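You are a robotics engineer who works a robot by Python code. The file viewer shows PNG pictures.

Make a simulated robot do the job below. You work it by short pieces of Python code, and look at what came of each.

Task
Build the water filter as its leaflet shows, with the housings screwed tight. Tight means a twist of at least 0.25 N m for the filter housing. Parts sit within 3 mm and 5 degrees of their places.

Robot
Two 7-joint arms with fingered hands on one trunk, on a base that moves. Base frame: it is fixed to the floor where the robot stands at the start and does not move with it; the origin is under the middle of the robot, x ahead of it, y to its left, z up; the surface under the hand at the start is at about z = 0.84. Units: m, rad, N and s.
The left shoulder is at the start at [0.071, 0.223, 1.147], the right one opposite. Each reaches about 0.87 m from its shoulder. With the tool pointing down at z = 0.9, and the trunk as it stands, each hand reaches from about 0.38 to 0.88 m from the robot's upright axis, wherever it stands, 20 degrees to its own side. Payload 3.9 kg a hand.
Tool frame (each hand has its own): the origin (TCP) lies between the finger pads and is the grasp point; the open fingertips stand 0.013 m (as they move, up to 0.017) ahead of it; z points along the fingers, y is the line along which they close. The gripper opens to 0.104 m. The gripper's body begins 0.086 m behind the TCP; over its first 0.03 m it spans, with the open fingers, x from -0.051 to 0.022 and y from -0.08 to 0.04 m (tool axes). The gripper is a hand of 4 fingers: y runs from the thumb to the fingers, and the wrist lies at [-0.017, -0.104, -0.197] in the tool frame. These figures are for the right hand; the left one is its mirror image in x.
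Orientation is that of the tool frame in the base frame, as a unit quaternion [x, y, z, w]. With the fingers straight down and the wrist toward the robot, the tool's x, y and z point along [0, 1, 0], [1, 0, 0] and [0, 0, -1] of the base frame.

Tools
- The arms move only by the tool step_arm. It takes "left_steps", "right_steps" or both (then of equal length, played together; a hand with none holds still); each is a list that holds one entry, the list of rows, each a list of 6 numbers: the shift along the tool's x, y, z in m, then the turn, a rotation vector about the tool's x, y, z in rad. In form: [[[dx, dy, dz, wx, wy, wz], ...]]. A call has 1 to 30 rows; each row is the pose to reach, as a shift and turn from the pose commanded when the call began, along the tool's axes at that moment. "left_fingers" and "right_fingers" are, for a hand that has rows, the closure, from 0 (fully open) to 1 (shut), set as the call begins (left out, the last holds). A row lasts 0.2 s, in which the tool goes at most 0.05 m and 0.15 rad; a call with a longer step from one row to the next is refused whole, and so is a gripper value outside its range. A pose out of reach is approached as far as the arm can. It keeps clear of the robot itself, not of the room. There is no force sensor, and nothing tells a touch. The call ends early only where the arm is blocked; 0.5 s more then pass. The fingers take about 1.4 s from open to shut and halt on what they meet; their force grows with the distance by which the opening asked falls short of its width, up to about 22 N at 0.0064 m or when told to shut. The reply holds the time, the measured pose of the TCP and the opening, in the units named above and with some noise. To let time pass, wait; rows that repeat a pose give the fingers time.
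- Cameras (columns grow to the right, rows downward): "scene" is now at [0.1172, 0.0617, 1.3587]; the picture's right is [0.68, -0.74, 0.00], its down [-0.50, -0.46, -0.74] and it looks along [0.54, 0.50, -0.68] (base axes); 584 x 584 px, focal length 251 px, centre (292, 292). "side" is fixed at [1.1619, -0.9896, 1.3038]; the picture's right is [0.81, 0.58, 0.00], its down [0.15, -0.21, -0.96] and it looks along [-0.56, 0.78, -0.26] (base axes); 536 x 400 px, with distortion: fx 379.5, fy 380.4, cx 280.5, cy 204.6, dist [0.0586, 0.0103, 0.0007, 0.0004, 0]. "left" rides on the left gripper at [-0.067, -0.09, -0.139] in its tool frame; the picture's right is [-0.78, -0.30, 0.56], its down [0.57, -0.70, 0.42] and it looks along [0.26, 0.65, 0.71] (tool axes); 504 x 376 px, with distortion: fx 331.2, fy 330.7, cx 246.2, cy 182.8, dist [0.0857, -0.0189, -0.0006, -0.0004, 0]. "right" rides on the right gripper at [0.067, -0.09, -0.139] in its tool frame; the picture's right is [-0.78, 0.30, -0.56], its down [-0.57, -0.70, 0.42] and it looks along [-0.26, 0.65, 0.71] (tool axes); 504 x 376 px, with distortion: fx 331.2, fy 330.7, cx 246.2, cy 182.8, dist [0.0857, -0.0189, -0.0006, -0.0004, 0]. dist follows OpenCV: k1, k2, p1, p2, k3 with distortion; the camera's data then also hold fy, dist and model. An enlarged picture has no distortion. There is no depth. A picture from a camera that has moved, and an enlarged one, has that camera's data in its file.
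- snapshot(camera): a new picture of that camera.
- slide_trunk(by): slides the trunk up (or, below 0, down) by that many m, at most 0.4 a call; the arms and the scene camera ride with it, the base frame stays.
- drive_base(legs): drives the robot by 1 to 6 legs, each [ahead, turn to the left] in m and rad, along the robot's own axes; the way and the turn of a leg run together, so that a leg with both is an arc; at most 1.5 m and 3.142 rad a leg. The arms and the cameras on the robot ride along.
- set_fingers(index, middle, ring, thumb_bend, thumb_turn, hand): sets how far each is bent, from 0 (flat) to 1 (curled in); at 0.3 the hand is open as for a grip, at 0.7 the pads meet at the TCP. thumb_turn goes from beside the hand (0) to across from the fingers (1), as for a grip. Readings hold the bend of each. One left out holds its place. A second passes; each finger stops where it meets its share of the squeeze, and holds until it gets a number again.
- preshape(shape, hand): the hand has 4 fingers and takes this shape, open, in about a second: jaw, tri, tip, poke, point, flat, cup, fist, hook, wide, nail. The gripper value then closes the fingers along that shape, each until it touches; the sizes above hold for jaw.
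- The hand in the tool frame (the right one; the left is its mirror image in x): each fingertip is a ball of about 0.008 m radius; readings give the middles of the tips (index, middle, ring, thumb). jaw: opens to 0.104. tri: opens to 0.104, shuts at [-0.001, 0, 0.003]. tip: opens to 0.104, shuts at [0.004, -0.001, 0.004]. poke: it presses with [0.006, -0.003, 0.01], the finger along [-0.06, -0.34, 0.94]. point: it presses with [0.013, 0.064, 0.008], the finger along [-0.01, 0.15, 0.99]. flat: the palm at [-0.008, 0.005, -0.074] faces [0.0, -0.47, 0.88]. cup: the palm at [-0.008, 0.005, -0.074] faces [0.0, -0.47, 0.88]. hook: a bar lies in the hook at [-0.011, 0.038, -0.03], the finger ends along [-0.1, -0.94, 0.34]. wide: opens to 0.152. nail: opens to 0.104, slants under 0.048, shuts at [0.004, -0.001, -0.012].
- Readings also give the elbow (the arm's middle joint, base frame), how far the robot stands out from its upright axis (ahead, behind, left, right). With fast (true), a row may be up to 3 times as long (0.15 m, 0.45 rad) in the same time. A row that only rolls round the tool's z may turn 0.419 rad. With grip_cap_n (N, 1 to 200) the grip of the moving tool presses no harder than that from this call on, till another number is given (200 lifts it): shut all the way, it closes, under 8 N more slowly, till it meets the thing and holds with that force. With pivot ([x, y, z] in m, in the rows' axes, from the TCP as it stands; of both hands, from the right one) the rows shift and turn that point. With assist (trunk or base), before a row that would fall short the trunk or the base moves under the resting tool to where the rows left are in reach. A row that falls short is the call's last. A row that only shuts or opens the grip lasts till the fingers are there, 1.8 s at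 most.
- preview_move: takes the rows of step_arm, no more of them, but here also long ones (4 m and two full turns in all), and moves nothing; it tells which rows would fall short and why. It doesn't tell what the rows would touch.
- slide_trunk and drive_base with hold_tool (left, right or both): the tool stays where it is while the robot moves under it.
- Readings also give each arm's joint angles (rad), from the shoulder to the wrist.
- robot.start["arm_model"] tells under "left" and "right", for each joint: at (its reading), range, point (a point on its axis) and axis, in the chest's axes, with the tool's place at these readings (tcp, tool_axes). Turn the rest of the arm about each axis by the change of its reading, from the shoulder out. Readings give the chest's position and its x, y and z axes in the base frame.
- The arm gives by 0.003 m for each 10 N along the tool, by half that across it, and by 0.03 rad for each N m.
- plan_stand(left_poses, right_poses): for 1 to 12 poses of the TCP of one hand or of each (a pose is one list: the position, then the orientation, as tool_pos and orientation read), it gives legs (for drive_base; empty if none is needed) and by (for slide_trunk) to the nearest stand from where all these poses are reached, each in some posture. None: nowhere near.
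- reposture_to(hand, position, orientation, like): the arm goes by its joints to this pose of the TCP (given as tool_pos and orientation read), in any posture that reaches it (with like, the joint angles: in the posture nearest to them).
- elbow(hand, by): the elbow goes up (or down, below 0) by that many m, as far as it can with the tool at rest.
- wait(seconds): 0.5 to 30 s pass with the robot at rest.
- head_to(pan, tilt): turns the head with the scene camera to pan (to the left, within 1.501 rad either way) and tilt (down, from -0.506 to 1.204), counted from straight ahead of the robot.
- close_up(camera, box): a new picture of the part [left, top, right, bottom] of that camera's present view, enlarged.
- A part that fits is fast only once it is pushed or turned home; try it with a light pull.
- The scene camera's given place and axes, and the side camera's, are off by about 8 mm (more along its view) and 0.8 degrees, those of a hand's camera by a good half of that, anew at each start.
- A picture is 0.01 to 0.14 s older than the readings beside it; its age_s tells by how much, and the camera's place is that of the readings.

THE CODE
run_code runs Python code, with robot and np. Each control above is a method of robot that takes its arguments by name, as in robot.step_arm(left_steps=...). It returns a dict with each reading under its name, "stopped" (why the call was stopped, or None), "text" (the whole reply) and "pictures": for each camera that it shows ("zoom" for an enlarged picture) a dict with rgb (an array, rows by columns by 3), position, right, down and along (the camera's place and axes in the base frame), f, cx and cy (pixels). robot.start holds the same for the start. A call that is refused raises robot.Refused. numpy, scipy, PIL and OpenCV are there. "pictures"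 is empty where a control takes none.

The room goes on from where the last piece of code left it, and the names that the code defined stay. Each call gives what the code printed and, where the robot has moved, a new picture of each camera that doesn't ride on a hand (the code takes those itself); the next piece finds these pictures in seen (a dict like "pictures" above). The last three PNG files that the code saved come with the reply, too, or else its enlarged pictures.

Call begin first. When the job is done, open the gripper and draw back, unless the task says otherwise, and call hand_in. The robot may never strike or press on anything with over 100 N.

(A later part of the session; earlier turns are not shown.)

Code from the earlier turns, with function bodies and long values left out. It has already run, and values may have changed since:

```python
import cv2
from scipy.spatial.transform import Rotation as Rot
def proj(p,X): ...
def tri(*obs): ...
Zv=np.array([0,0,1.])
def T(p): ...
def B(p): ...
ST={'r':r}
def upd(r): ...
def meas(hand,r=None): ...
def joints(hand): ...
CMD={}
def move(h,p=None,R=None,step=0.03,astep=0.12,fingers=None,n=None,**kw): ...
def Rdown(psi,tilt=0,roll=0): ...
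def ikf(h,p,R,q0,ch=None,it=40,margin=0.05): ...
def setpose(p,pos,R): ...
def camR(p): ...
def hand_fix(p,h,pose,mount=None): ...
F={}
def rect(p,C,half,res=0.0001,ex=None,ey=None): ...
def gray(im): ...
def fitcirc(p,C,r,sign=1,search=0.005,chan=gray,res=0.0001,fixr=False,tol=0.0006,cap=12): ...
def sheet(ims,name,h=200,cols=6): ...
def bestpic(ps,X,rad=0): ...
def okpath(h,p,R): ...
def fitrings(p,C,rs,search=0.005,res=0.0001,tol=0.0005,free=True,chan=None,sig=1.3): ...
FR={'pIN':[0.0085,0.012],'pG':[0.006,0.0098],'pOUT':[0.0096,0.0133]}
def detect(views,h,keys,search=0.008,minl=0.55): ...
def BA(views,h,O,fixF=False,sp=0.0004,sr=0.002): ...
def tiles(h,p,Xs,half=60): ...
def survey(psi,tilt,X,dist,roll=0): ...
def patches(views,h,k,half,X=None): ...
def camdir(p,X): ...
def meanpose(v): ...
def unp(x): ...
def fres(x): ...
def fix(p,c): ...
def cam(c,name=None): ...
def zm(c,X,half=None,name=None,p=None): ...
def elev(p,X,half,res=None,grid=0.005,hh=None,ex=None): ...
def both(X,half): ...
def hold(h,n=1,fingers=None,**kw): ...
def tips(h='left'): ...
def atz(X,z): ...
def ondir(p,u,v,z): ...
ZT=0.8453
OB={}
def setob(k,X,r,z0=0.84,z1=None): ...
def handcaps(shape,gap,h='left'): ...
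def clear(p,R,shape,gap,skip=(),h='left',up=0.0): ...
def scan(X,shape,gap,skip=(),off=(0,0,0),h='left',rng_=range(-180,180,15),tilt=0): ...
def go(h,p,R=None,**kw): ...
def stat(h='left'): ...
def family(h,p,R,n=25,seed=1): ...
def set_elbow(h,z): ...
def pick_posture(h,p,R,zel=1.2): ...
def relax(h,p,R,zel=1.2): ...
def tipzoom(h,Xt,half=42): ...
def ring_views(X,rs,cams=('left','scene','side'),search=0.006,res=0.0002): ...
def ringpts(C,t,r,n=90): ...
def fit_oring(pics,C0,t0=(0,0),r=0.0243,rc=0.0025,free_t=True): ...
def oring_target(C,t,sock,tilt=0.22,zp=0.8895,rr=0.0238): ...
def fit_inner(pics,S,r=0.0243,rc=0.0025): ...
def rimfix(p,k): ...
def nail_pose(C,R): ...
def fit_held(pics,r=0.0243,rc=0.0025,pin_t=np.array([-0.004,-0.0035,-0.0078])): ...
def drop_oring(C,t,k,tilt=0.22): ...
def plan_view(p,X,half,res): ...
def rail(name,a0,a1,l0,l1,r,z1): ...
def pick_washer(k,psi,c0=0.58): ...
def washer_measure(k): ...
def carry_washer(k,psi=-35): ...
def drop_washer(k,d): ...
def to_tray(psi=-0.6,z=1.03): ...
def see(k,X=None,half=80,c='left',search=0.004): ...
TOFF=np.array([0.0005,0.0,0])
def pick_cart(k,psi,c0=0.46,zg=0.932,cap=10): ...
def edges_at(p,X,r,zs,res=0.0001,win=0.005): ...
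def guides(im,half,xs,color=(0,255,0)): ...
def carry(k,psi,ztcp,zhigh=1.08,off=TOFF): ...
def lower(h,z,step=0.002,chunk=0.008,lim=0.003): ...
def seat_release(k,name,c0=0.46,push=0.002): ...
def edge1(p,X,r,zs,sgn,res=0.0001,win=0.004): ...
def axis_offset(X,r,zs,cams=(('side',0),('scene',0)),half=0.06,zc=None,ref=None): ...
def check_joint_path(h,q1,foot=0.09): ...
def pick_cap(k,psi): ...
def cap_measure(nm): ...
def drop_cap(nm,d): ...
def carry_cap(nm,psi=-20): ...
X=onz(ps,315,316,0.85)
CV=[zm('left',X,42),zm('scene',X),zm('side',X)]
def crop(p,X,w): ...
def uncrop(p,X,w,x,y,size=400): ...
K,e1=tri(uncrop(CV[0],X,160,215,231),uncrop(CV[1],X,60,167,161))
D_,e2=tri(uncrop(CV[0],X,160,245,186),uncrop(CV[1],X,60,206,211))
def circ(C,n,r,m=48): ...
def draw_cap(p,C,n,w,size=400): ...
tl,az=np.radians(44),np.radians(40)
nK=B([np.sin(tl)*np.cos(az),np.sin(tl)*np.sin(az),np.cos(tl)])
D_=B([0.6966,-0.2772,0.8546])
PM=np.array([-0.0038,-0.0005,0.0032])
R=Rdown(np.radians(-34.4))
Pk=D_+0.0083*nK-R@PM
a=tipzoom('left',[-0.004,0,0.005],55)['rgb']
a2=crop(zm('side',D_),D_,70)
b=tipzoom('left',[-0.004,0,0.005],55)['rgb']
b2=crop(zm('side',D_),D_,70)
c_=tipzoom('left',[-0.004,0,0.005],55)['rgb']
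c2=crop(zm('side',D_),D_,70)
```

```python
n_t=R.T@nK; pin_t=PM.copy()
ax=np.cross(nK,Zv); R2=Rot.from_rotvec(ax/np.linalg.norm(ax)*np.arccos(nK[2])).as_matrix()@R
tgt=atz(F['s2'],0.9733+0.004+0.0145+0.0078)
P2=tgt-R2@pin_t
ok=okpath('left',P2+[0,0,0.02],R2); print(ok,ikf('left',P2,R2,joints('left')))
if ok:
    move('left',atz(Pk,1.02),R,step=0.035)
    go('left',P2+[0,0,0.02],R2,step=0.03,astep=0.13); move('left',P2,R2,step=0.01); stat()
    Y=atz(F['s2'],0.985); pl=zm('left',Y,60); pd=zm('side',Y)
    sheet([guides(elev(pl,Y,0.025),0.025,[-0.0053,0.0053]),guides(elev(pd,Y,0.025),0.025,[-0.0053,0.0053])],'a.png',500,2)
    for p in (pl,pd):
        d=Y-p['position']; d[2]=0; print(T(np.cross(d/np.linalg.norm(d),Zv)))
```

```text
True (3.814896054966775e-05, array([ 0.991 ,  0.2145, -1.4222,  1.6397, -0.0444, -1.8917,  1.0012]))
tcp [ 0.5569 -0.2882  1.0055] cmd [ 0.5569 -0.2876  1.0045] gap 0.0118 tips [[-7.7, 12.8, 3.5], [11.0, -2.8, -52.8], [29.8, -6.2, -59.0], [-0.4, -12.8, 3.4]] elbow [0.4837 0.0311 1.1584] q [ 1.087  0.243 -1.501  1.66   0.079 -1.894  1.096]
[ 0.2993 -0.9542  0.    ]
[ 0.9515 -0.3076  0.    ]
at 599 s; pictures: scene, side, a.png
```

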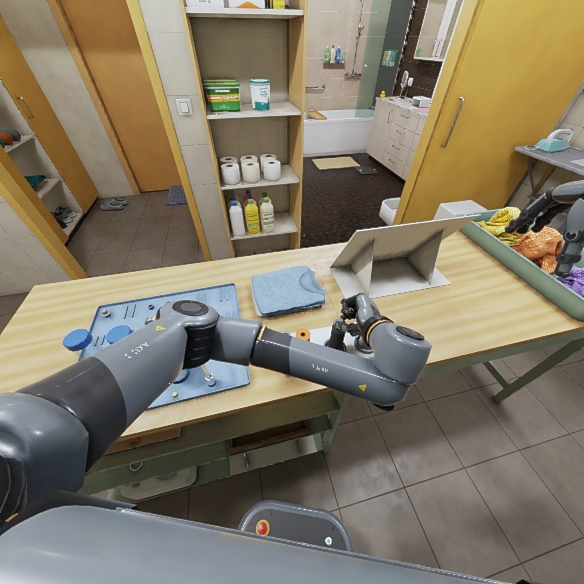

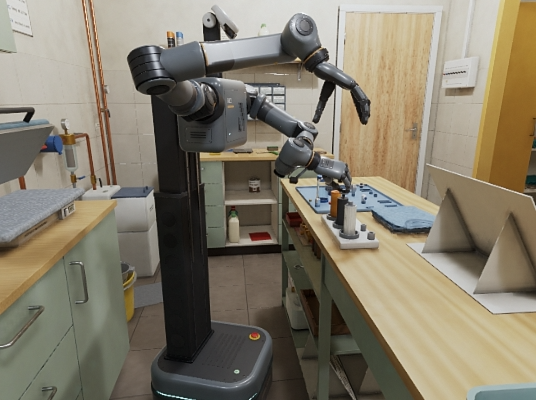

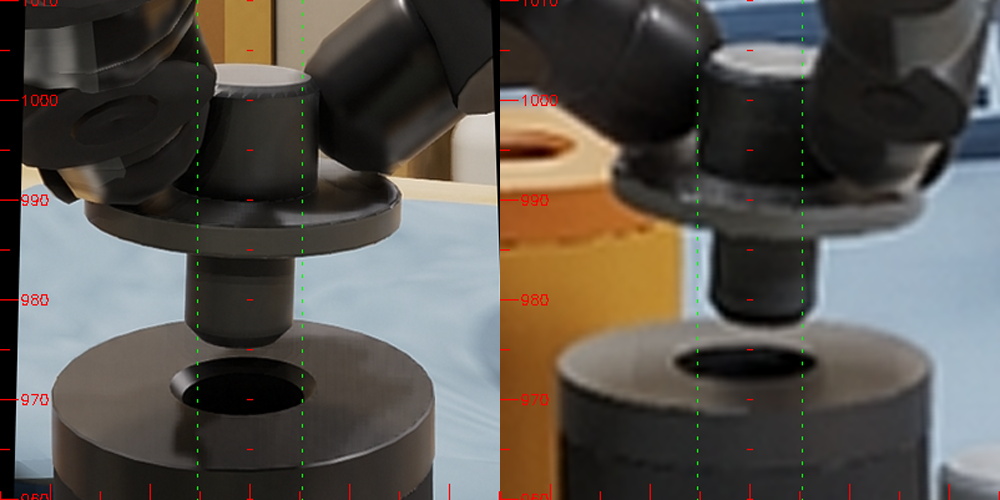

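```python
P=CMD['left'][0]+B([-0.0021,-0.0011,0]); move('left',P,step=0.003); move('left',P-[0,0,0.003],step=0.003)
a=guides(elev(zm('left',Y,60),Y,0.025),0.025,[-0.0053,0.0053]); b=guides(elev(zm('side',Y),Y,0.025),0.025,[-0.0053,0.0053])
lower('left',P[2]-0.0145,step=0.002,chunk=0.006); hold('left',1)
c_=elev(zm('left',Y,60),Y,0.025)
hold('left',2,0.75); move('left',atz(P,1.03),step=0.008)
sheet([a,b,c_,elev(zm('side',Y),Y,0.025)],'a.png',401,4)
```

```text
z 0.9955 lag 1.5 tipz [  3.5 -52.8 -59.    3.4]
  z 0.99 lag -0.6 tipz [  3.5 -52.8 -59.    3.4]
at 605 s; pictures: scene, side, a.png
```

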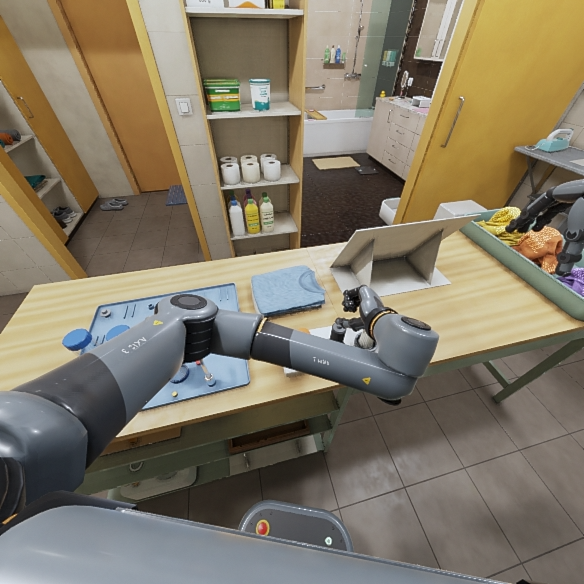

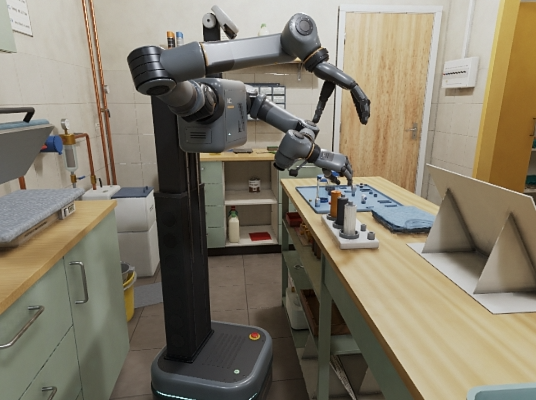

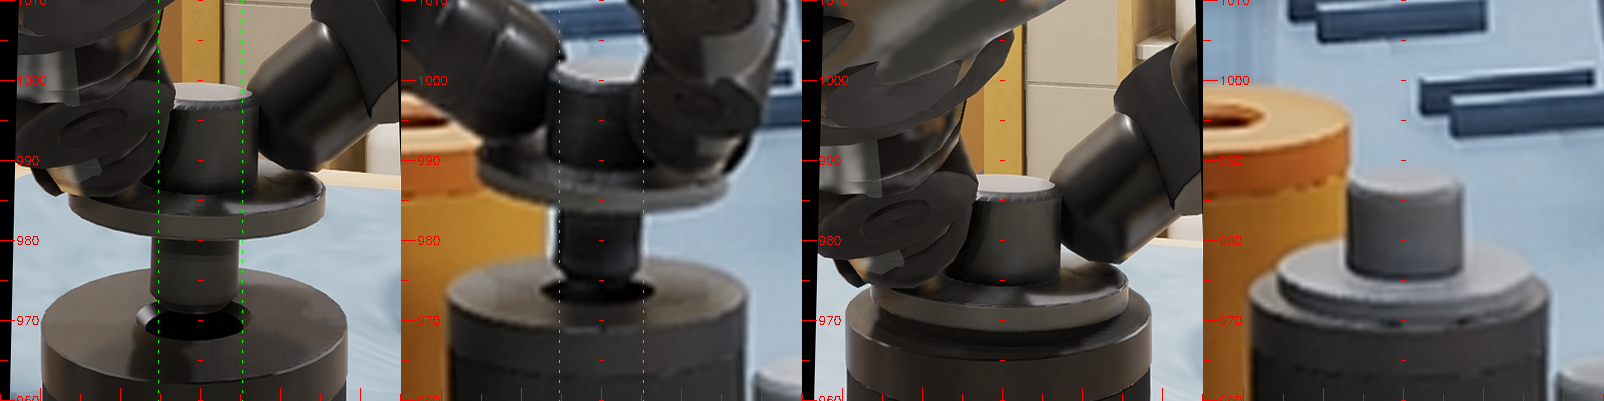

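```python
setob('cap2',atz(F['s2'],0.988),0.0075)
go('left',B([0.60,-0.25,1.07]),Rdown(-0.6)); to_tray(-0.4,1.06); stat()
R=Rdown(np.radians(10)); X=atz(F['c3'],0.8605); P=X-R@PM
go('left',B([0.80,0.25,1.04]),R,fingers=0.8); go('left',atz(P,1.02),R); go('left',atz(P,0.895),R,step=0.02); hold('left',2); stat()
o=see('c3',X)
if o['inl']>0.4: P=P+0.9*(o['C']-X)
go('left',atz(P,0.8717),R,step=0.006); hold('left',2); stat()
Y=atz(o['C'],0.868); a=tipzoom('left',[-0.004,0,0.005],55)['rgb']
sheet([o['vis'],a,elev(zm('side',Y),Y,0.03)],'a.png',376,3)
```

```text
tcp [ 0.7002 -0.0492  1.0583] cmd [ 0.7  -0.05  1.06] gap 0.0249 tips [[-9.2, 20.3, 5.4], [11.4, -4.5, -46.6], [29.9, -7.8, -53.6], [0.9, -22.2, 2.6]] elbow [0.4594 0.3254 1.2392] q [ 0.686  1.29  -0.81   2.171  0.794 -1.192  1.08 ]
tcp [0.871  0.3868 0.8935] cmd [0.8708 0.3858 0.895 ] gap 0.0216 tips [[-8.1, 18.3, 4.1], [11.4, -2.9, -45.6], [29.9, -7.8, -53.6], [-0.1, -18.8, 3.0]] elbow [0.4379 0.3438 1.2069] q [ 0.487  1.269 -0.81   0.997  1.201 -0.572  0.541]
see c3 [0.8711 0.3838 0.8605] d [0.0001 0.0018 0.    ] 0.49
tcp [0.8718 0.3864 0.8716] cmd [0.8709 0.3874 0.8717] gap 0.0216 tips [[-8.1, 18.3, 4.1], [11.4, -2.9, -45.6], [29.9, -7.8, -53.6], [-0.1, -18.8, 3.0]] elbow [0.4424 0.324  1.1909] q [ 0.508  1.197 -0.82   0.895  1.215 -0.541  0.482]
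at 620 s; pictures: scene, side, a.png
```

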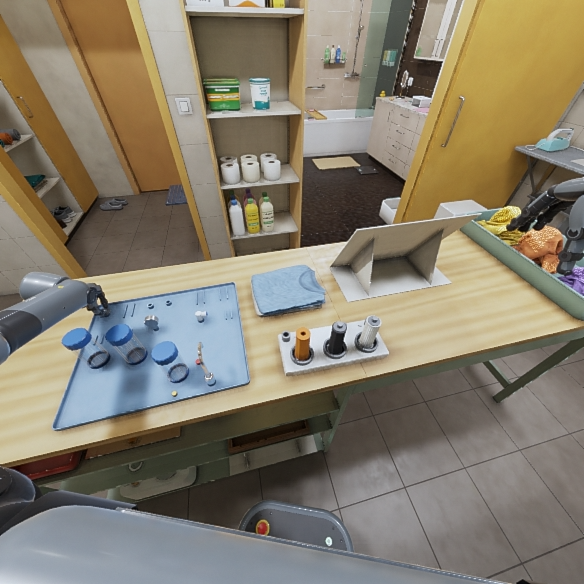

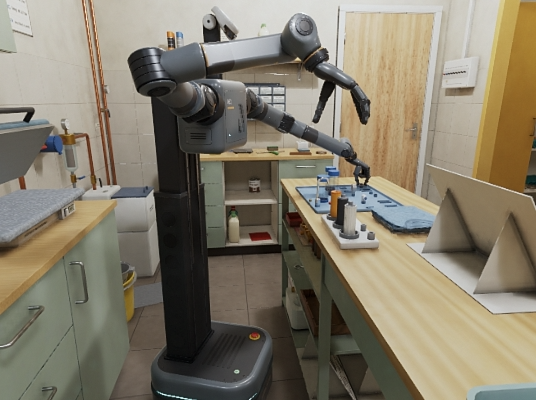

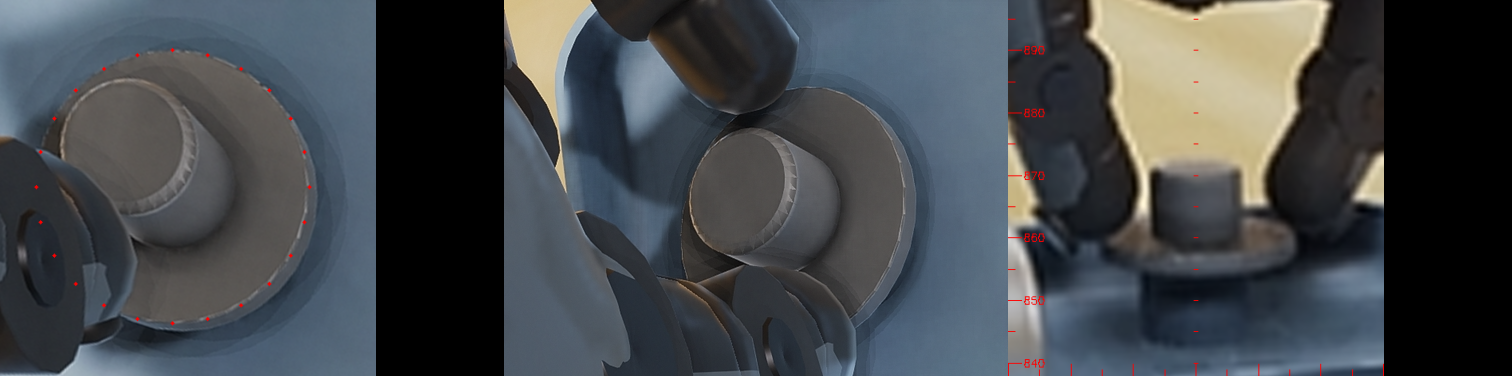

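```python
P=atz(P+B([-0.0007,0,0]),0.8712); move('left',P,step=0.002)
hold('left',1,1.0,grip_cap_n=3); hold('left',1); stat()
a=tipzoom('left',[-0.004,0,0.005],55)['rgb']
move('left',P+[0,0,0.02],step=0.003); stat()
Y=atz(o['C'],0.88); OB.pop('c3'); OB.pop('c3_d')
sheet([a,tipzoom('left',[-0.004,0,0.005],55)['rgb'],elev(zm('side',Y),Y,0.03)],'a.png',376,3)
```

```text
tcp [0.8717 0.388  0.8722] cmd [0.8702 0.3874 0.8712] gap 0.0103 tips [[-7.8, 13.6, 5.6], [11.5, -2.6, -51.4], [29.8, -6.0, -58.9], [-0.3, -13.8, 2.7]] elbow [0.4397 0.3244 1.1947] q [ 0.504  1.201 -0.819  0.902  1.211 -0.539  0.487]
tcp [0.8699 0.3883 0.8904] cmd [0.8702 0.3874 0.8912] gap 0.0095 tips [[-7.8, 13.6, 5.6], [11.5, -2.6, -51.4], [30.6, -5.6, -59.4], [0.6, -14.3, 2.3]] elbow [0.4373 0.3369 1.2038] q [ 0.485  1.253 -0.801  0.977  1.199 -0.569  0.527]
at 623 s; pictures: scene, side, a.png
```

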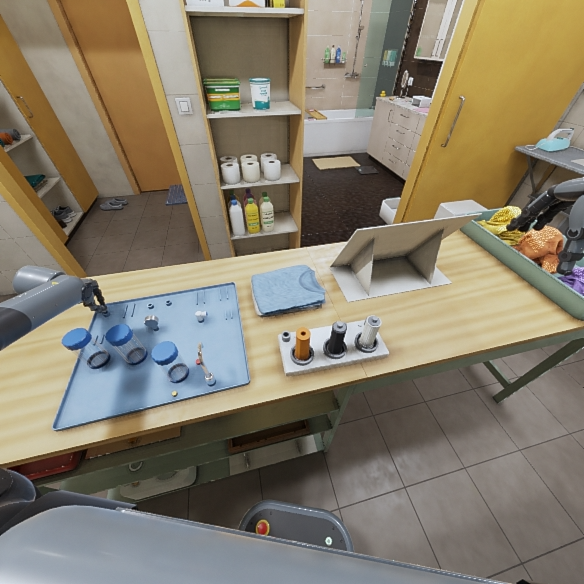

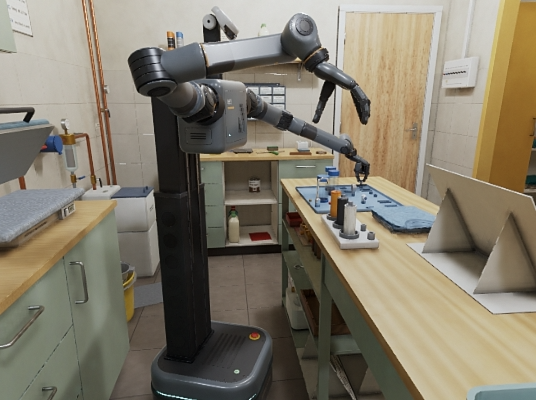

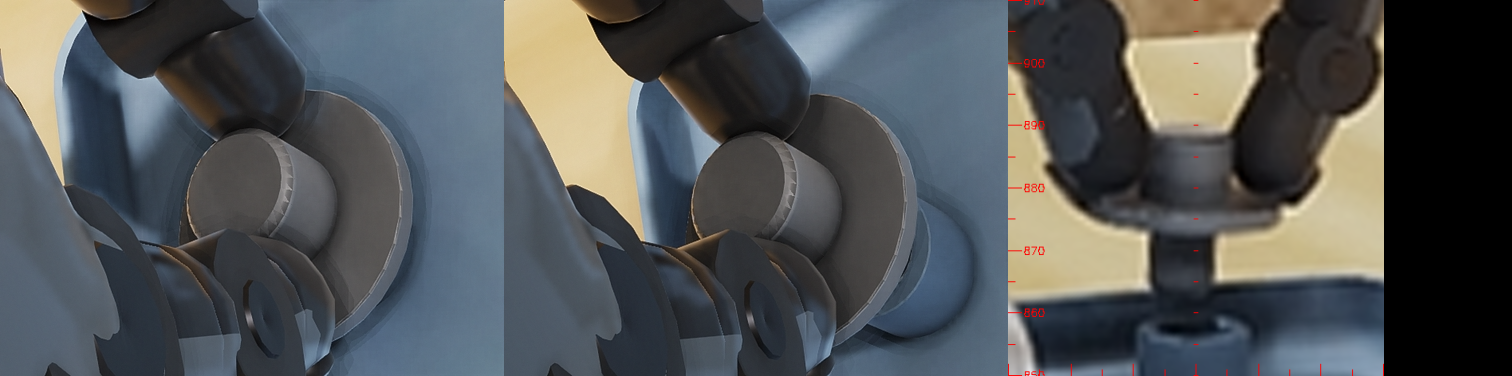

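```python
off=np.array([-0.0040,-0.002,0])
R=Rdown(np.radians(-5)); P=F['orangeT']-R@off
go('left',atz(CMD['left'][0],1.02),step=0.03); go('left',B([0.72,0.02,1.03]),Rdown(-0.2),step=0.04); print(ST['r']['left_finger_gap'])
go('left',atz(P,1.03),R,step=0.035); move('left',atz(P,1.004),R,step=0.012); hold('left',1); stat()
def cap_measure2(nm,zt=0.0115):
    p0,R0=CMD['left']; X=p0+R0@np.array([-0.004,-0.002,zt]); Y=F[nm+'T']
    pz=zm('left',(X+Y)/2,75); oc=fitrings(pz,X,[0.0159],0.004); ot=fitrings(pz,Y,[0.019],0.004)
    d=T(ot['C']-oc['C']); print('cap',T(oc['C']-atz(Y,X[2])),oc['r'],round(oc['inl'],2),'top',T(ot['C']-Y),ot['r'],round(ot['inl'],2),'need',d[:2])
    pd=zm('side',Y); Y2=atz(Y,0.985)
    sheet([oc['vis'],ot['vis'],guides(elev(pd,Y2,0.025),0.025,[-0.0053,0.0053]),guides(elev(pz,Y2,0.025),0.025,[-0.0053,0.0053])],'a.png',401,4)
    for p in (pd,pz):
        d=Y-p['position']; d[2]=0; print(T(np.cross(d/np.linalg.norm(d),Zv)))
cap_measure2('orange')
```

```text
0.0096
tcp [ 0.5641 -0.1907  1.0035] cmd [ 0.5633 -0.1897  1.004 ] gap 0.0096 tips [[-8.2, 10.9, 3.6], [11.5, -2.6, -51.4], [30.6, -5.6, -59.4], [0.6, -14.3, 2.3]] elbow [0.4935 0.1776 1.1476] q [ 0.826  0.7   -1.166  2.152  0.38  -1.78   1.696]
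cap [-0.0013 -0.001   0.    ] [0.0156] 0.42 top [-0.0024 -0.0001  0.    ] [0.0188] 0.43 need [-0.0011  0.0009]
[ 0.957  -0.2901  0.    ]
[ 0.5309 -0.8474  0.    ]
at 631 s; pictures: scene, side, a.png
```

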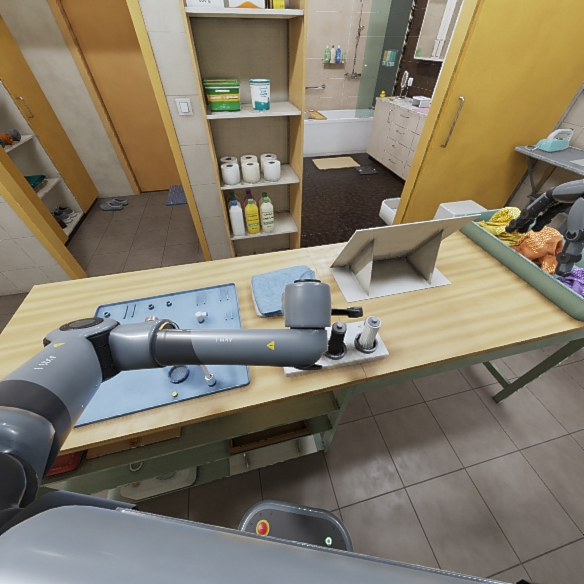

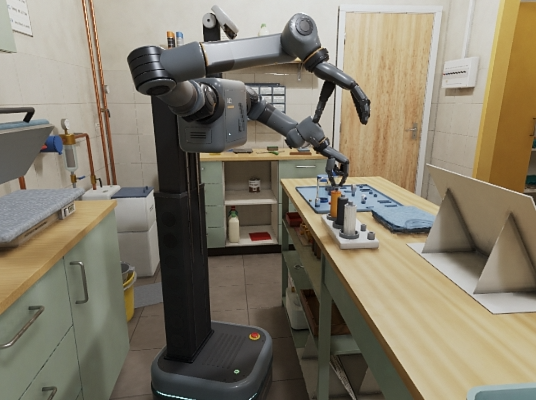

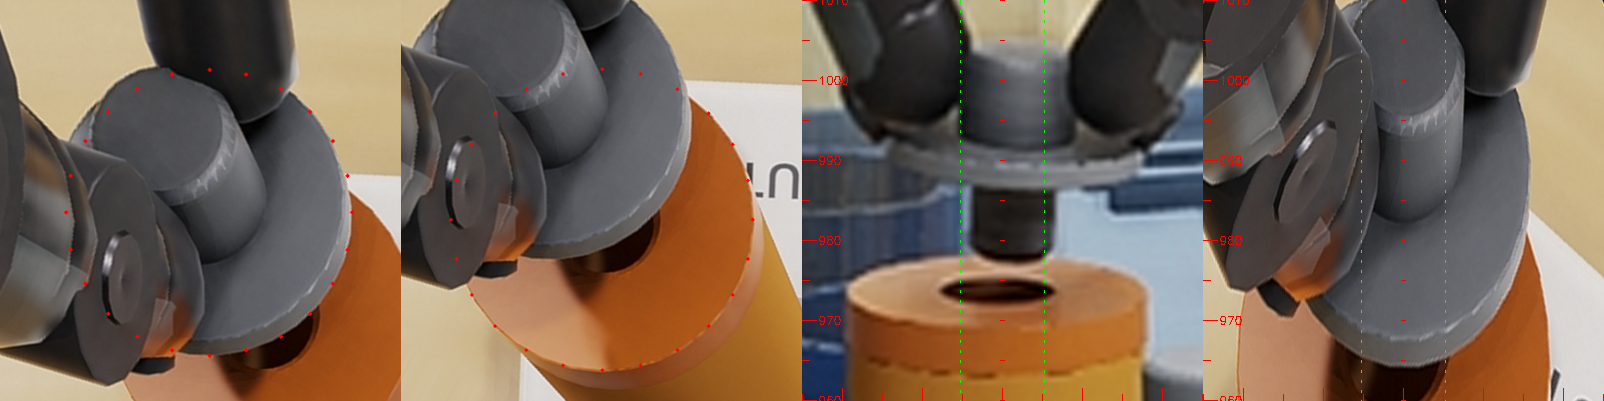

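```python
P=CMD['left'][0]+B([-0.002,0,0]); move('left',P,step=0.003)
lower('left',P[2]-0.014,step=0.002,chunk=0.007); hold('left',1)
Y=atz(F['s3'],0.983); a=elev(zm('side',Y),Y,0.025)
hold('left',2,0.75); move('left',atz(P,1.035),step=0.008); setob('cap3',atz(F['s3'],0.988),0.0075)
sheet([a,elev(zm('side',Y),Y,0.025)],'a.png',401,4)
upd(robot.preshape(shape='poke',hand='left')); hold('left',1); stat()
```

```text
z 0.997 lag -1.5 tipz [  3.6 -51.4 -59.4   2.3]
  z 0.99 lag -0.3 tipz [  3.6 -51.4 -59.4   2.3]
tcp [ 0.562  -0.191   1.0341] cmd [ 0.5613 -0.1897  1.035 ] gap 0.0 tips [[-6.6, 0.6, 2.9], [10.6, -3.0, -45.5], [29.7, -6.7, -53.9], [-6.2, -3.2, -40.0]] elbow [0.501  0.1764 1.1549] q [ 0.855  0.696 -1.114  2.192  0.435 -1.847  1.682]
at 639 s; pictures: scene, side, a.png
```

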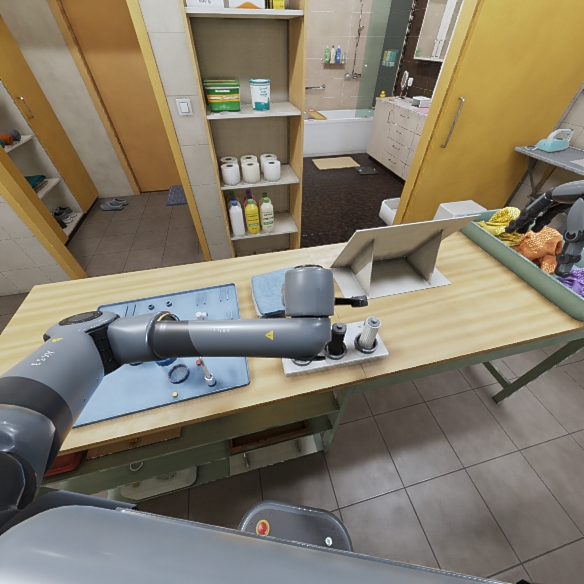

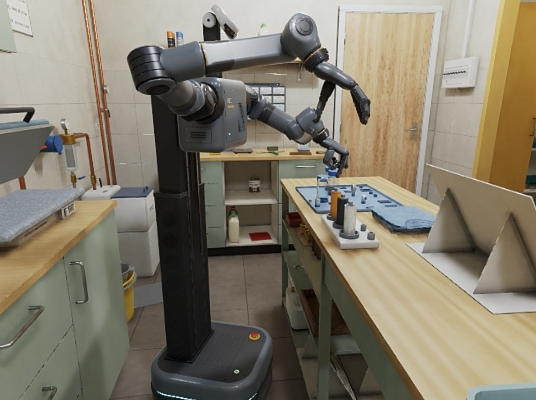

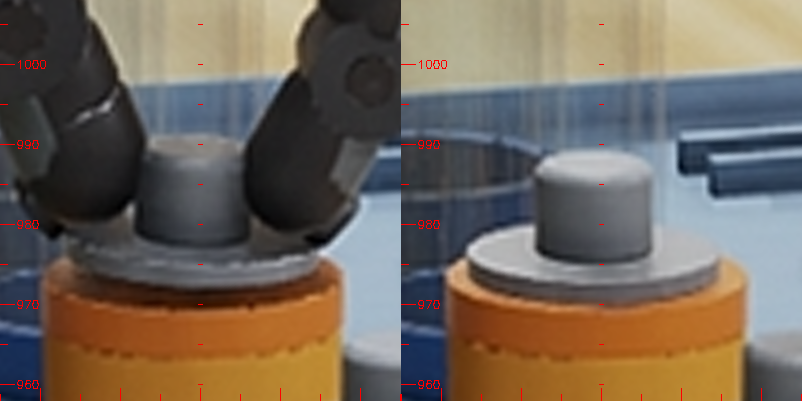

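```python
upd(robot.wait(seconds=1.0)); stat()
tp=tips()[0].copy()+np.array([0,0.002,0.0092]); R=Rdown(np.radians(-25)); ims=[]
for k in ['s3','s2','s1']:
    X=atz(F[k],0.9875); P=X-R@tp
    go('left',P+[0,0,0.03],R); go('left',P+[0,0,0.003],R,step=0.01); hold('left',1)
    a=elev(zm('side',X),X,0.02)
    if k=='s3': sheet([a,zm('left',X,60)['rgb']],'a.png',401,3); break
```

```text
tcp [ 0.562  -0.191   1.0341] cmd [ 0.5613 -0.1897  1.035 ] gap 0.0 tips [[-6.6, 0.6, 2.9], [10.6, -3.0, -45.5], [29.7, -6.7, -53.9], [-6.2, -3.2, -40.0]] elbow [0.501  0.1764 1.1549] q [ 0.855  0.696 -1.114  2.192  0.435 -1.847  1.682]
at 642 s; pictures: scene, side, a.png
```

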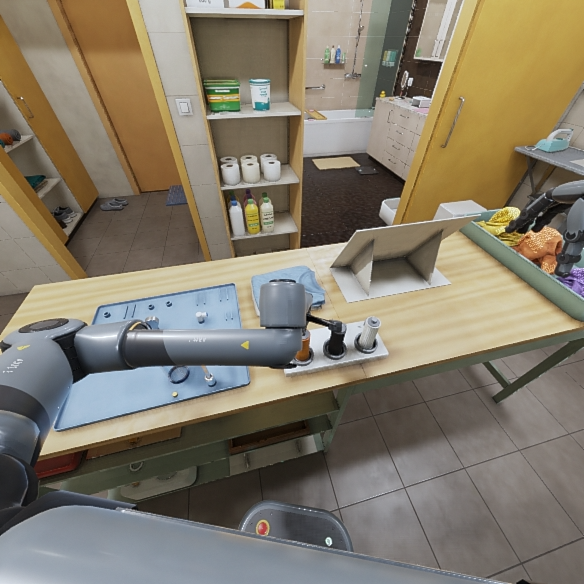

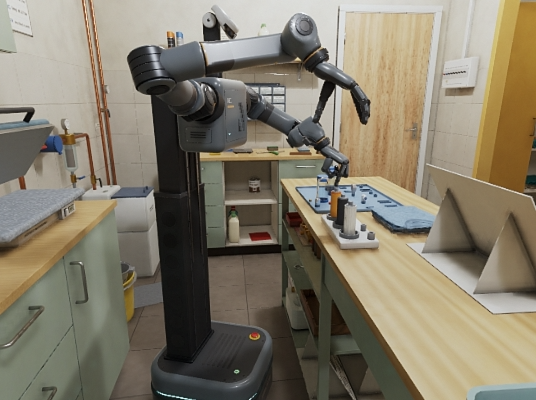

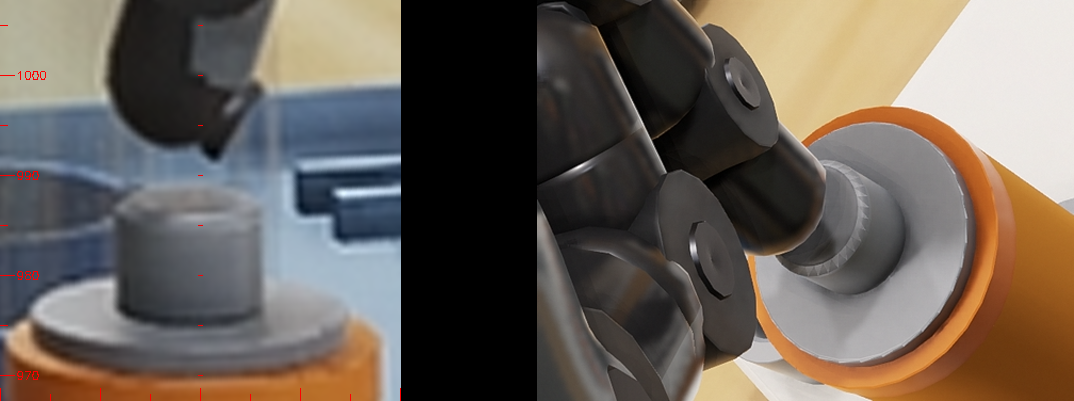

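```python
tp=tp+np.array([0,0.0015,-0.0012]); ims=[]
for k in ['s3','s2','s1']:
    X=atz(F[k],0.9875); P=X-R@tp
    if k!='s3': go('left',P+[0,0,0.03],R)
    go('left',P+[0,0,0.003],R,step=0.01); move('left',P-[0,0,0.003],step=0.0015); hold('left',2); print(k,'lag mm',T(meas('left')[0]-CMD['left'][0])*1000,tips()[0])
    move('left',P+[0,0,0.03],step=0.01); ims.append(elev(zm('side',X),atz(X,0.98),0.025))
sheet(ims,'a.png',401,3)
to_tray(-0.8,1.07); upd(robot.preshape(shape='tri',hand='left'))
X=atz(F['h1'],0.905); pd=zm('side',X); pl=zm('scene',X)
sheet([guides(elev(pd,X,0.07,grid=0.005),0.07,[-0.0265,0.0265]),elev(pl,X,0.07,grid=0.005)],'b.png',600,2)
```

```text
s3 lag mm [ 0.7498 -1.688   1.8   ] [-0.0066  0.0006  0.0029]
s2 lag mm [ 0.7023 -1.2387  1.2   ] [-0.0067 -0.0012  0.0031]
s1 lag mm [0.9778 1.0222 1.8   ] [-0.0064 -0.0004  0.0034]
at 660 s; pictures: scene, side, a.png, b.png
```

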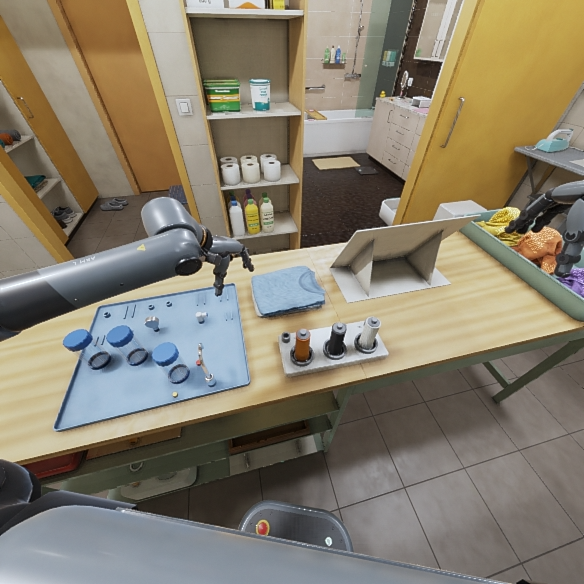

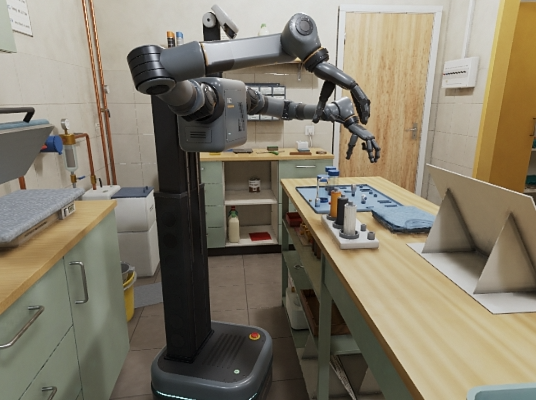

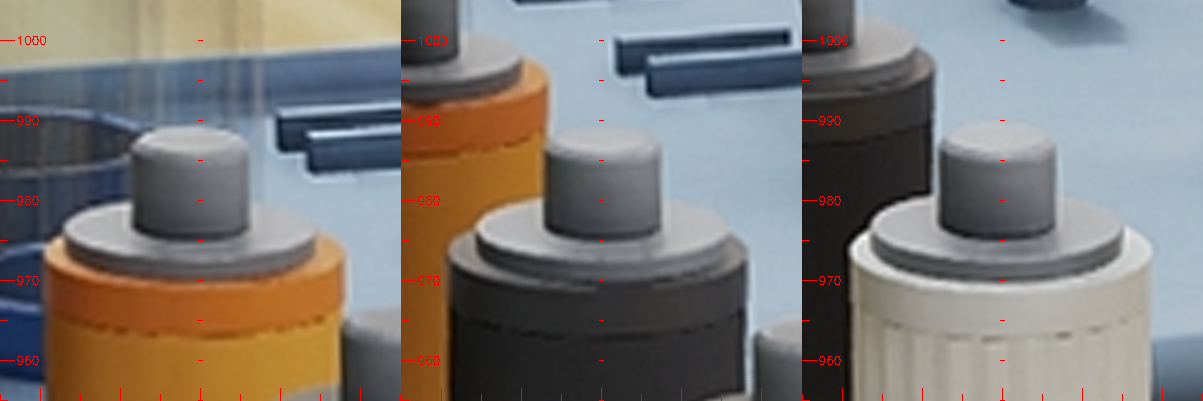

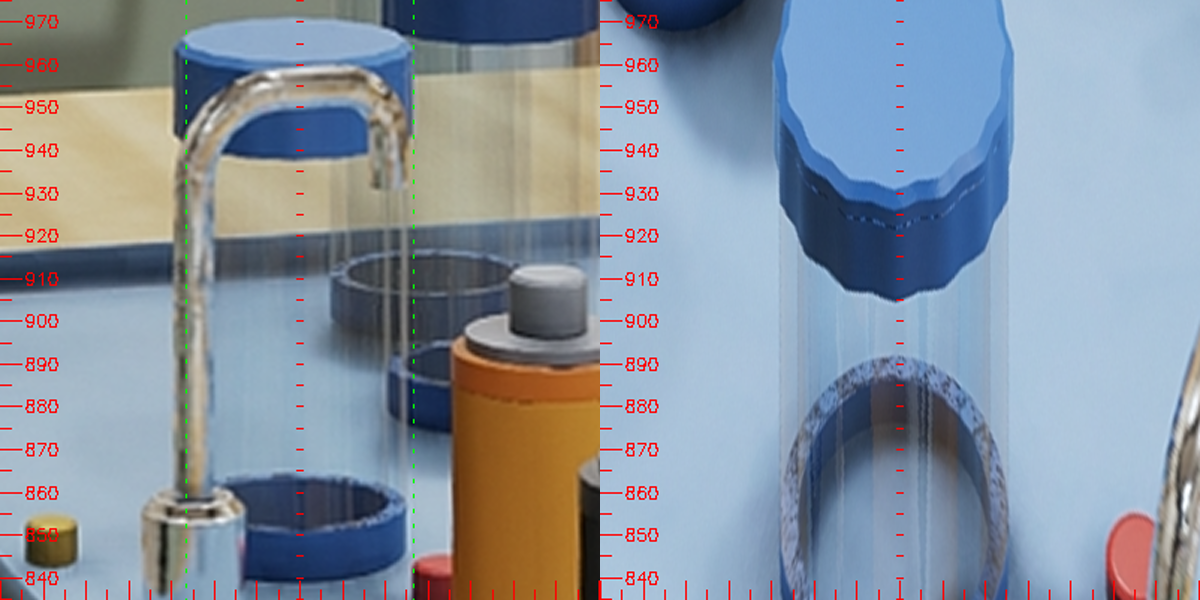

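```python
ZH=0.9648
FR['h1']=FR['h2']=FR['h3']=[0.0258]
for k in ['h1','h2','h3']:
    F[k]=atz(F[k],ZH); setob(k,F[k],0.029); print(k,scan(atz(F[k],0.9577),'tri',0.07,skip=(k,),rng_=range(-120,30,15)))
stat()
```

```text
h1 [(-120, 0.0138, 'tap_1'), (-105, 0.0112, 'tap_3'), (-90, 0.0138, 'tap_3'), (-75, 0.017, 'tap_3'), (-60, 0.0216, 'tap_3'), (-45, 0.0317, 'tap_3'), (-30, 0.0441, 'tap_3'), (-15, 0.0569, 'tap_3'), (0, 0.0669, 'tap_0'), (15, 0.0543, 'tap_0')]
h2 [(-120, 0.0229, 'h3'), (-105, 0.0172, 'h3'), (-90, 0.017, 'h3'), (-75, 0.0221, 'h3'), (-60, 0.0314, 'h3'), (-45, 0.043, 'h3'), (-30, 0.0461, 'h3'), (-15, 0.0442, 'h3'), (0, 0.0399, 'h3'), (15, 0.0353, 'h3')]
h3 [(-120, 0.0115, 'h2'), (-105, 0.0095, 'h2'), (-90, 0.0147, 'h2'), (-75, 0.0153, 'h2'), (-60, 0.0219, 'h2'), (-45, 0.0325, 'h2'), (-30, 0.045, 'h2'), (-15, 0.057, 'h2'), (0, 0.0677, 'h2'), (15, 0.056, 'h2')]
tcp [ 0.6989 -0.0515  1.0704] cmd [ 0.7  -0.05  1.07] gap 0.0938 tips [[-11.8, 52.4, 4.8], [11.1, 55.2, 4.9], [29.7, -6.7, -53.9], [0.1, -57.4, 1.6]] elbow [0.4502 0.3322 1.2493] q [ 0.648  1.33  -0.698  2.124  1.086 -1.011  0.56 ]
at 660 s; pictures: none, as the robot has not moved
```

```python
ZG=0.9577
def pick_housing(k,psi):
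    R=Rdown(np.radians(psi)); P=F[k]-R@TOFF
    go('left',atz(P,1.03),R,fingers=0.33,grip_cap_n=12); go('left',atz(P,0.99),R,step=0.02); hold('left',2); stat()
    o=fitrings(zm('left',F[k],90),F[k],[0.0258],0.005,tol=0.0012); print('top',T(o['C']-F[k]),o['r'],o['inl'])
    P=P+0.8*(o['C']-F[k])
    go('left',atz(P,ZG),R,step=0.008); hold('left',2); stat()
    hold('left',1,1.0,grip_cap_n=12); hold('left',2); stat()
    go('left',atz(P,ZG+0.02),R,step=0.005); hold('left',1); stat()
    X=atz(F[k],0.93); OB.pop(k)
    sheet([o['vis'],cam('left')['rgb'],elev(zm('side',X),X,0.075,grid=0.01)],'a.png',401,3)
set_elbow('left',1.18)
pick_housing('h1',-65)
```

```text
tcp [0.6001 0.14   0.9895] cmd [0.5995 0.1408 0.99  ] gap 0.071 tips [[-11.4, 42.4, 4.2], [10.5, 41.3, 4.0], [29.7, -6.7, -53.9], [0.1, -42.9, 3.6]] elbow [0.2669 0.4164 1.2046] q [-0.536  1.213  0.318  2.267  1.485 -0.986 -0.429]
top [-0.003   0.0023  0.    ] [0.0257] 0.18333333333333332
tcp [0.5977 0.1422 0.9581] cmd [0.5972 0.1426 0.9577] gap 0.071 tips [[-11.4, 42.4, 4.2], [10.5, 41.3, 4.0], [29.7, -6.7, -53.9], [0.1, -42.9, 3.6]] elbow [0.2642 0.4155 1.1959] q [-0.531  1.189  0.229  2.234  1.433 -0.932 -0.466]
tcp [0.5977 0.1422 0.9578] cmd [0.5972 0.1426 0.9577] gap 0.0484 tips [[-9.6, 31.3, 3.5], [11.2, 30.8, 3.8], [29.8, -6.3, -63.0], [-0.7, -34.2, 2.6]] elbow [0.2642 0.4155 1.1959] q [-0.531  1.189  0.227  2.234  1.433 -0.932 -0.468]
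tcp [0.5978 0.1432 0.9771] cmd [0.5972 0.1426 0.9777] gap 0.0484 tips [[-9.6, 31.3, 3.5], [11.2, 30.8, 3.8], [30.1, -4.9, -63.9], [-0.7, -34.2, 2.6]] elbow [0.2623 0.4169 1.2041] q [-0.546  1.197  0.295  2.26   1.466 -0.97  -0.45 ]
at 671 s; pictures: scene, side, a.png
```

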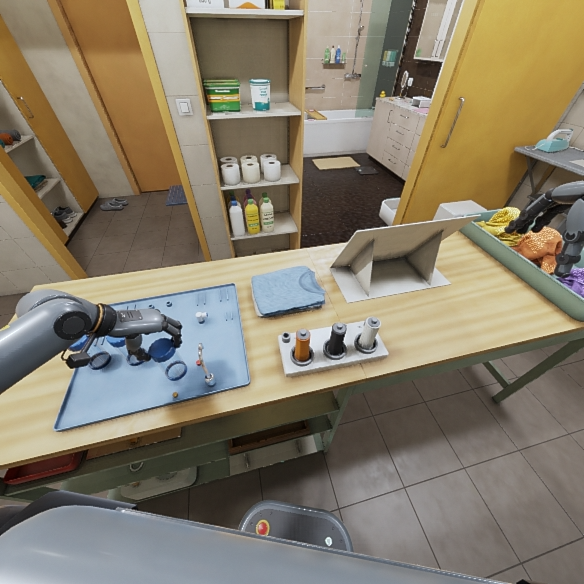

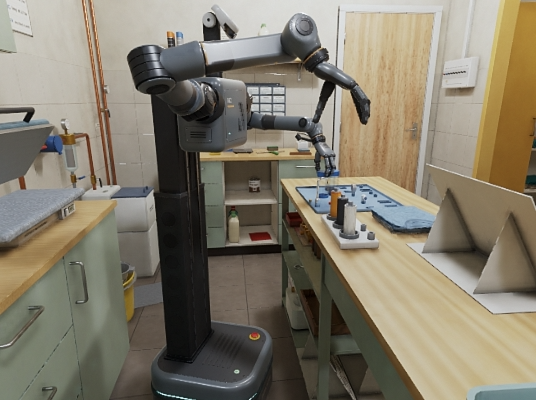

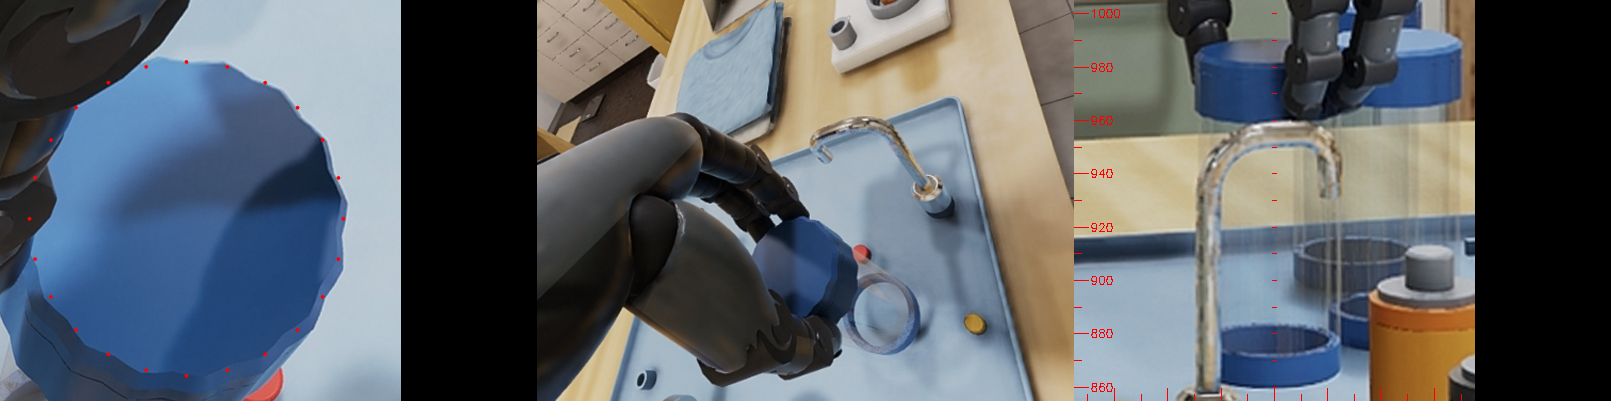

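```python
def carry_housing(k):
    go('left',B([0.70,0.14,max(1.0,CMD['left'][0][2])]),step=0.02); go('left',B([0.72,0.12,1.118]),step=0.025); stat()
    if ST['r']['left_elbow'][2]>1.26: set_elbow('left',1.22)
    go('left',B([0.68,-0.08,1.118]),Rdown(-1.3),step=0.025)
    R=Rdown(np.radians(-95)); P=F[k]-R@np.array([0.0005,-0.001,0])
    go('left',atz(P,1.118),R,step=0.025); go('left',atz(P,1.108),R,step=0.01); hold('left',2); stat()
def housing_axis(k,cams=(('side',0),('scene',0)),ref=True):
    zt=CMD['left'][0][2]; zb=zt-(ZG-ZT); ims=[]; A=[]; b=[]
    for c,sg in cams:
        Y=atz(F[k],zb+0.006); p=zm(c,atz(Y,zb-0.02 if zb<0.92 else zb))
        if c=='scene' and ref:
            p1=zm(c,F[k]); p2=rimfix(p1,k); dd=p2['position']-p1['position']; print(' rimfix',T(dd)); p=setpose(p,p['position']+dd,camR(p))
        ex,o=edges_at(p,F[k],0.0265,[zb+0.006],win=0.006) if sg==0 else edge1(p,F[k],0.0265,[zb+0.006],sg,win=0.006)
        print(c,'ex',T(ex)[:2].round(2),'foot off',(o[0,1:]*1000).round(1),o[0,0].round(1)); A.append(T(ex)[:2]); b.append(o[0,1])
        ims.append(guides(elev(p,Y,0.045),0.045,[-0.0265,0.0265]))
    s_=np.linalg.solve(np.array(A),np.array(b)); print('foot offset mm',(s_*1000).round(1)); return s_,ims
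carry_housing('s1')
s_,ims=housing_axis('s1'); sheet(ims,'a.png',401,3)
```

```text
tcp [0.7208 0.1192 1.1174] cmd [0.72  0.12  1.118] gap 0.0483 tips [[-9.6, 31.3, 3.5], [11.2, 30.8, 3.8], [30.1, -4.9, -63.9], [-0.7, -34.2, 2.6]] elbow [0.3865 0.3817 1.241 ] q [ 0.141  1.382  0.086  1.902  1.709 -1.239 -0.391]
tcp [ 0.5545 -0.3849  1.108 ] cmd [ 0.5522 -0.3842  1.108 ] gap 0.0483 tips [[-9.6, 31.3, 3.5], [11.2, 30.8, 3.8], [30.1, -4.9, -63.9], [-0.7, -34.2, 2.6]] elbow [0.5168 0.0527 1.2124] q [ 1.175  0.38  -0.89   1.588  1.204 -1.237 -0.003]
side ex [ 0.94 -0.33] foot off [ 1.9 26.6] 11.1
 rimfix [-0.0002  0.0001  0.    ]
scene ex [-0.67 -0.74] foot off [-0.5 26.6] 9.8
foot offset mm [ 1.7 -0.8]
at 681 s; pictures: scene, side, a.png
```

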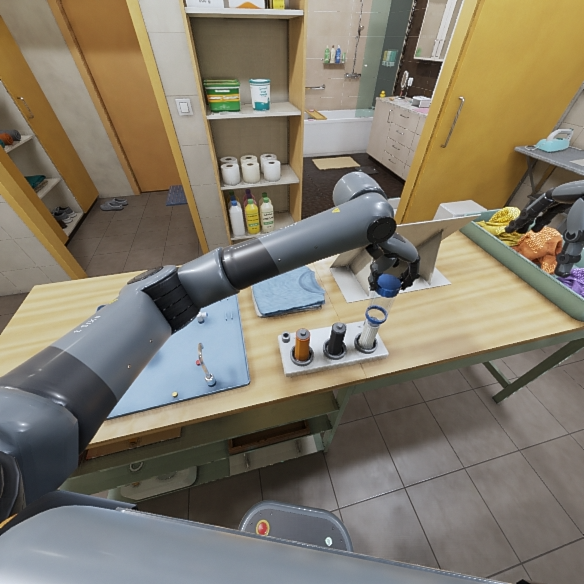

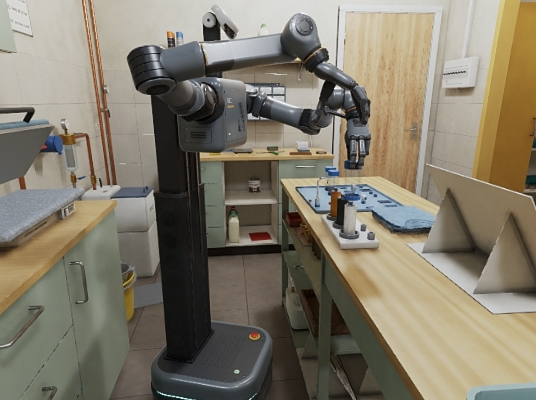

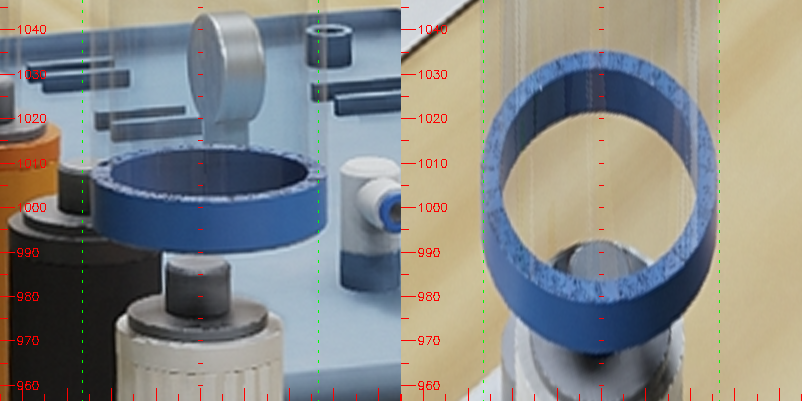

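```python
def housing_top(k,cams=('side','scene')):
    zt=CMD['left'][0][2]+0.0071; ims=[]
    for c in cams:
        Y=atz(F[k],zt-0.01); ims.append(guides(elev(zm(c,Y),Y,0.045),0.045,[-0.0275,0.0275]))
    X=atz(F[k],zt); p=zm('left',X,100); o=fitrings(p,X,[0.0258],0.005,tol=0.0012); print('top by hand cam',T(o['C']-X),o['inl'])
    return ims
move('left',CMD['left'][0]-B([*s_,0]),step=0.002)
lower('left',0.9995,step=0.006,chunk=0.03); hold('left',2); stat()
s_,ims=housing_axis('s1'); sheet(ims+housing_top('s1'),'a.png',401,4)
```

```text
z 1.078 lag -0.6 tipz [  3.5   3.8 -63.9   2.6]
  z 1.048 lag -0.7 tipz [  3.5   3.8 -63.9   2.6]
  z 1.018 lag -1.0 tipz [  3.5   3.8 -63.2   3.4]
  z 0.9995 lag 0.0 tipz [  3.5   3.8 -63.2   3.4]
tcp [ 0.552  -0.3838  0.9995] cmd [ 0.5506 -0.3834  0.9995] gap 0.0467 tips [[-9.6, 31.3, 3.5], [11.2, 30.8, 3.8], [29.9, -3.6, -63.2], [-0.2, -34.7, 3.4]] elbow [0.4948 0.0607 1.1633] q [ 1.025  0.34  -1.004  1.522  1.087 -1.075 -0.068]
side ex [ 0.94 -0.33] foot off [ 2.9 26.6] 12.4
 rimfix [-0.0001  0.      0.    ]
scene ex [-0.67 -0.74] foot off [-2.7 26.6] 18.3
foot offset mm [3.3 0.7]
top by hand cam [-0.0009  0.0007  0.    ] 0.15833333333333333
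at 688 s; pictures: scene, side, a.png
```

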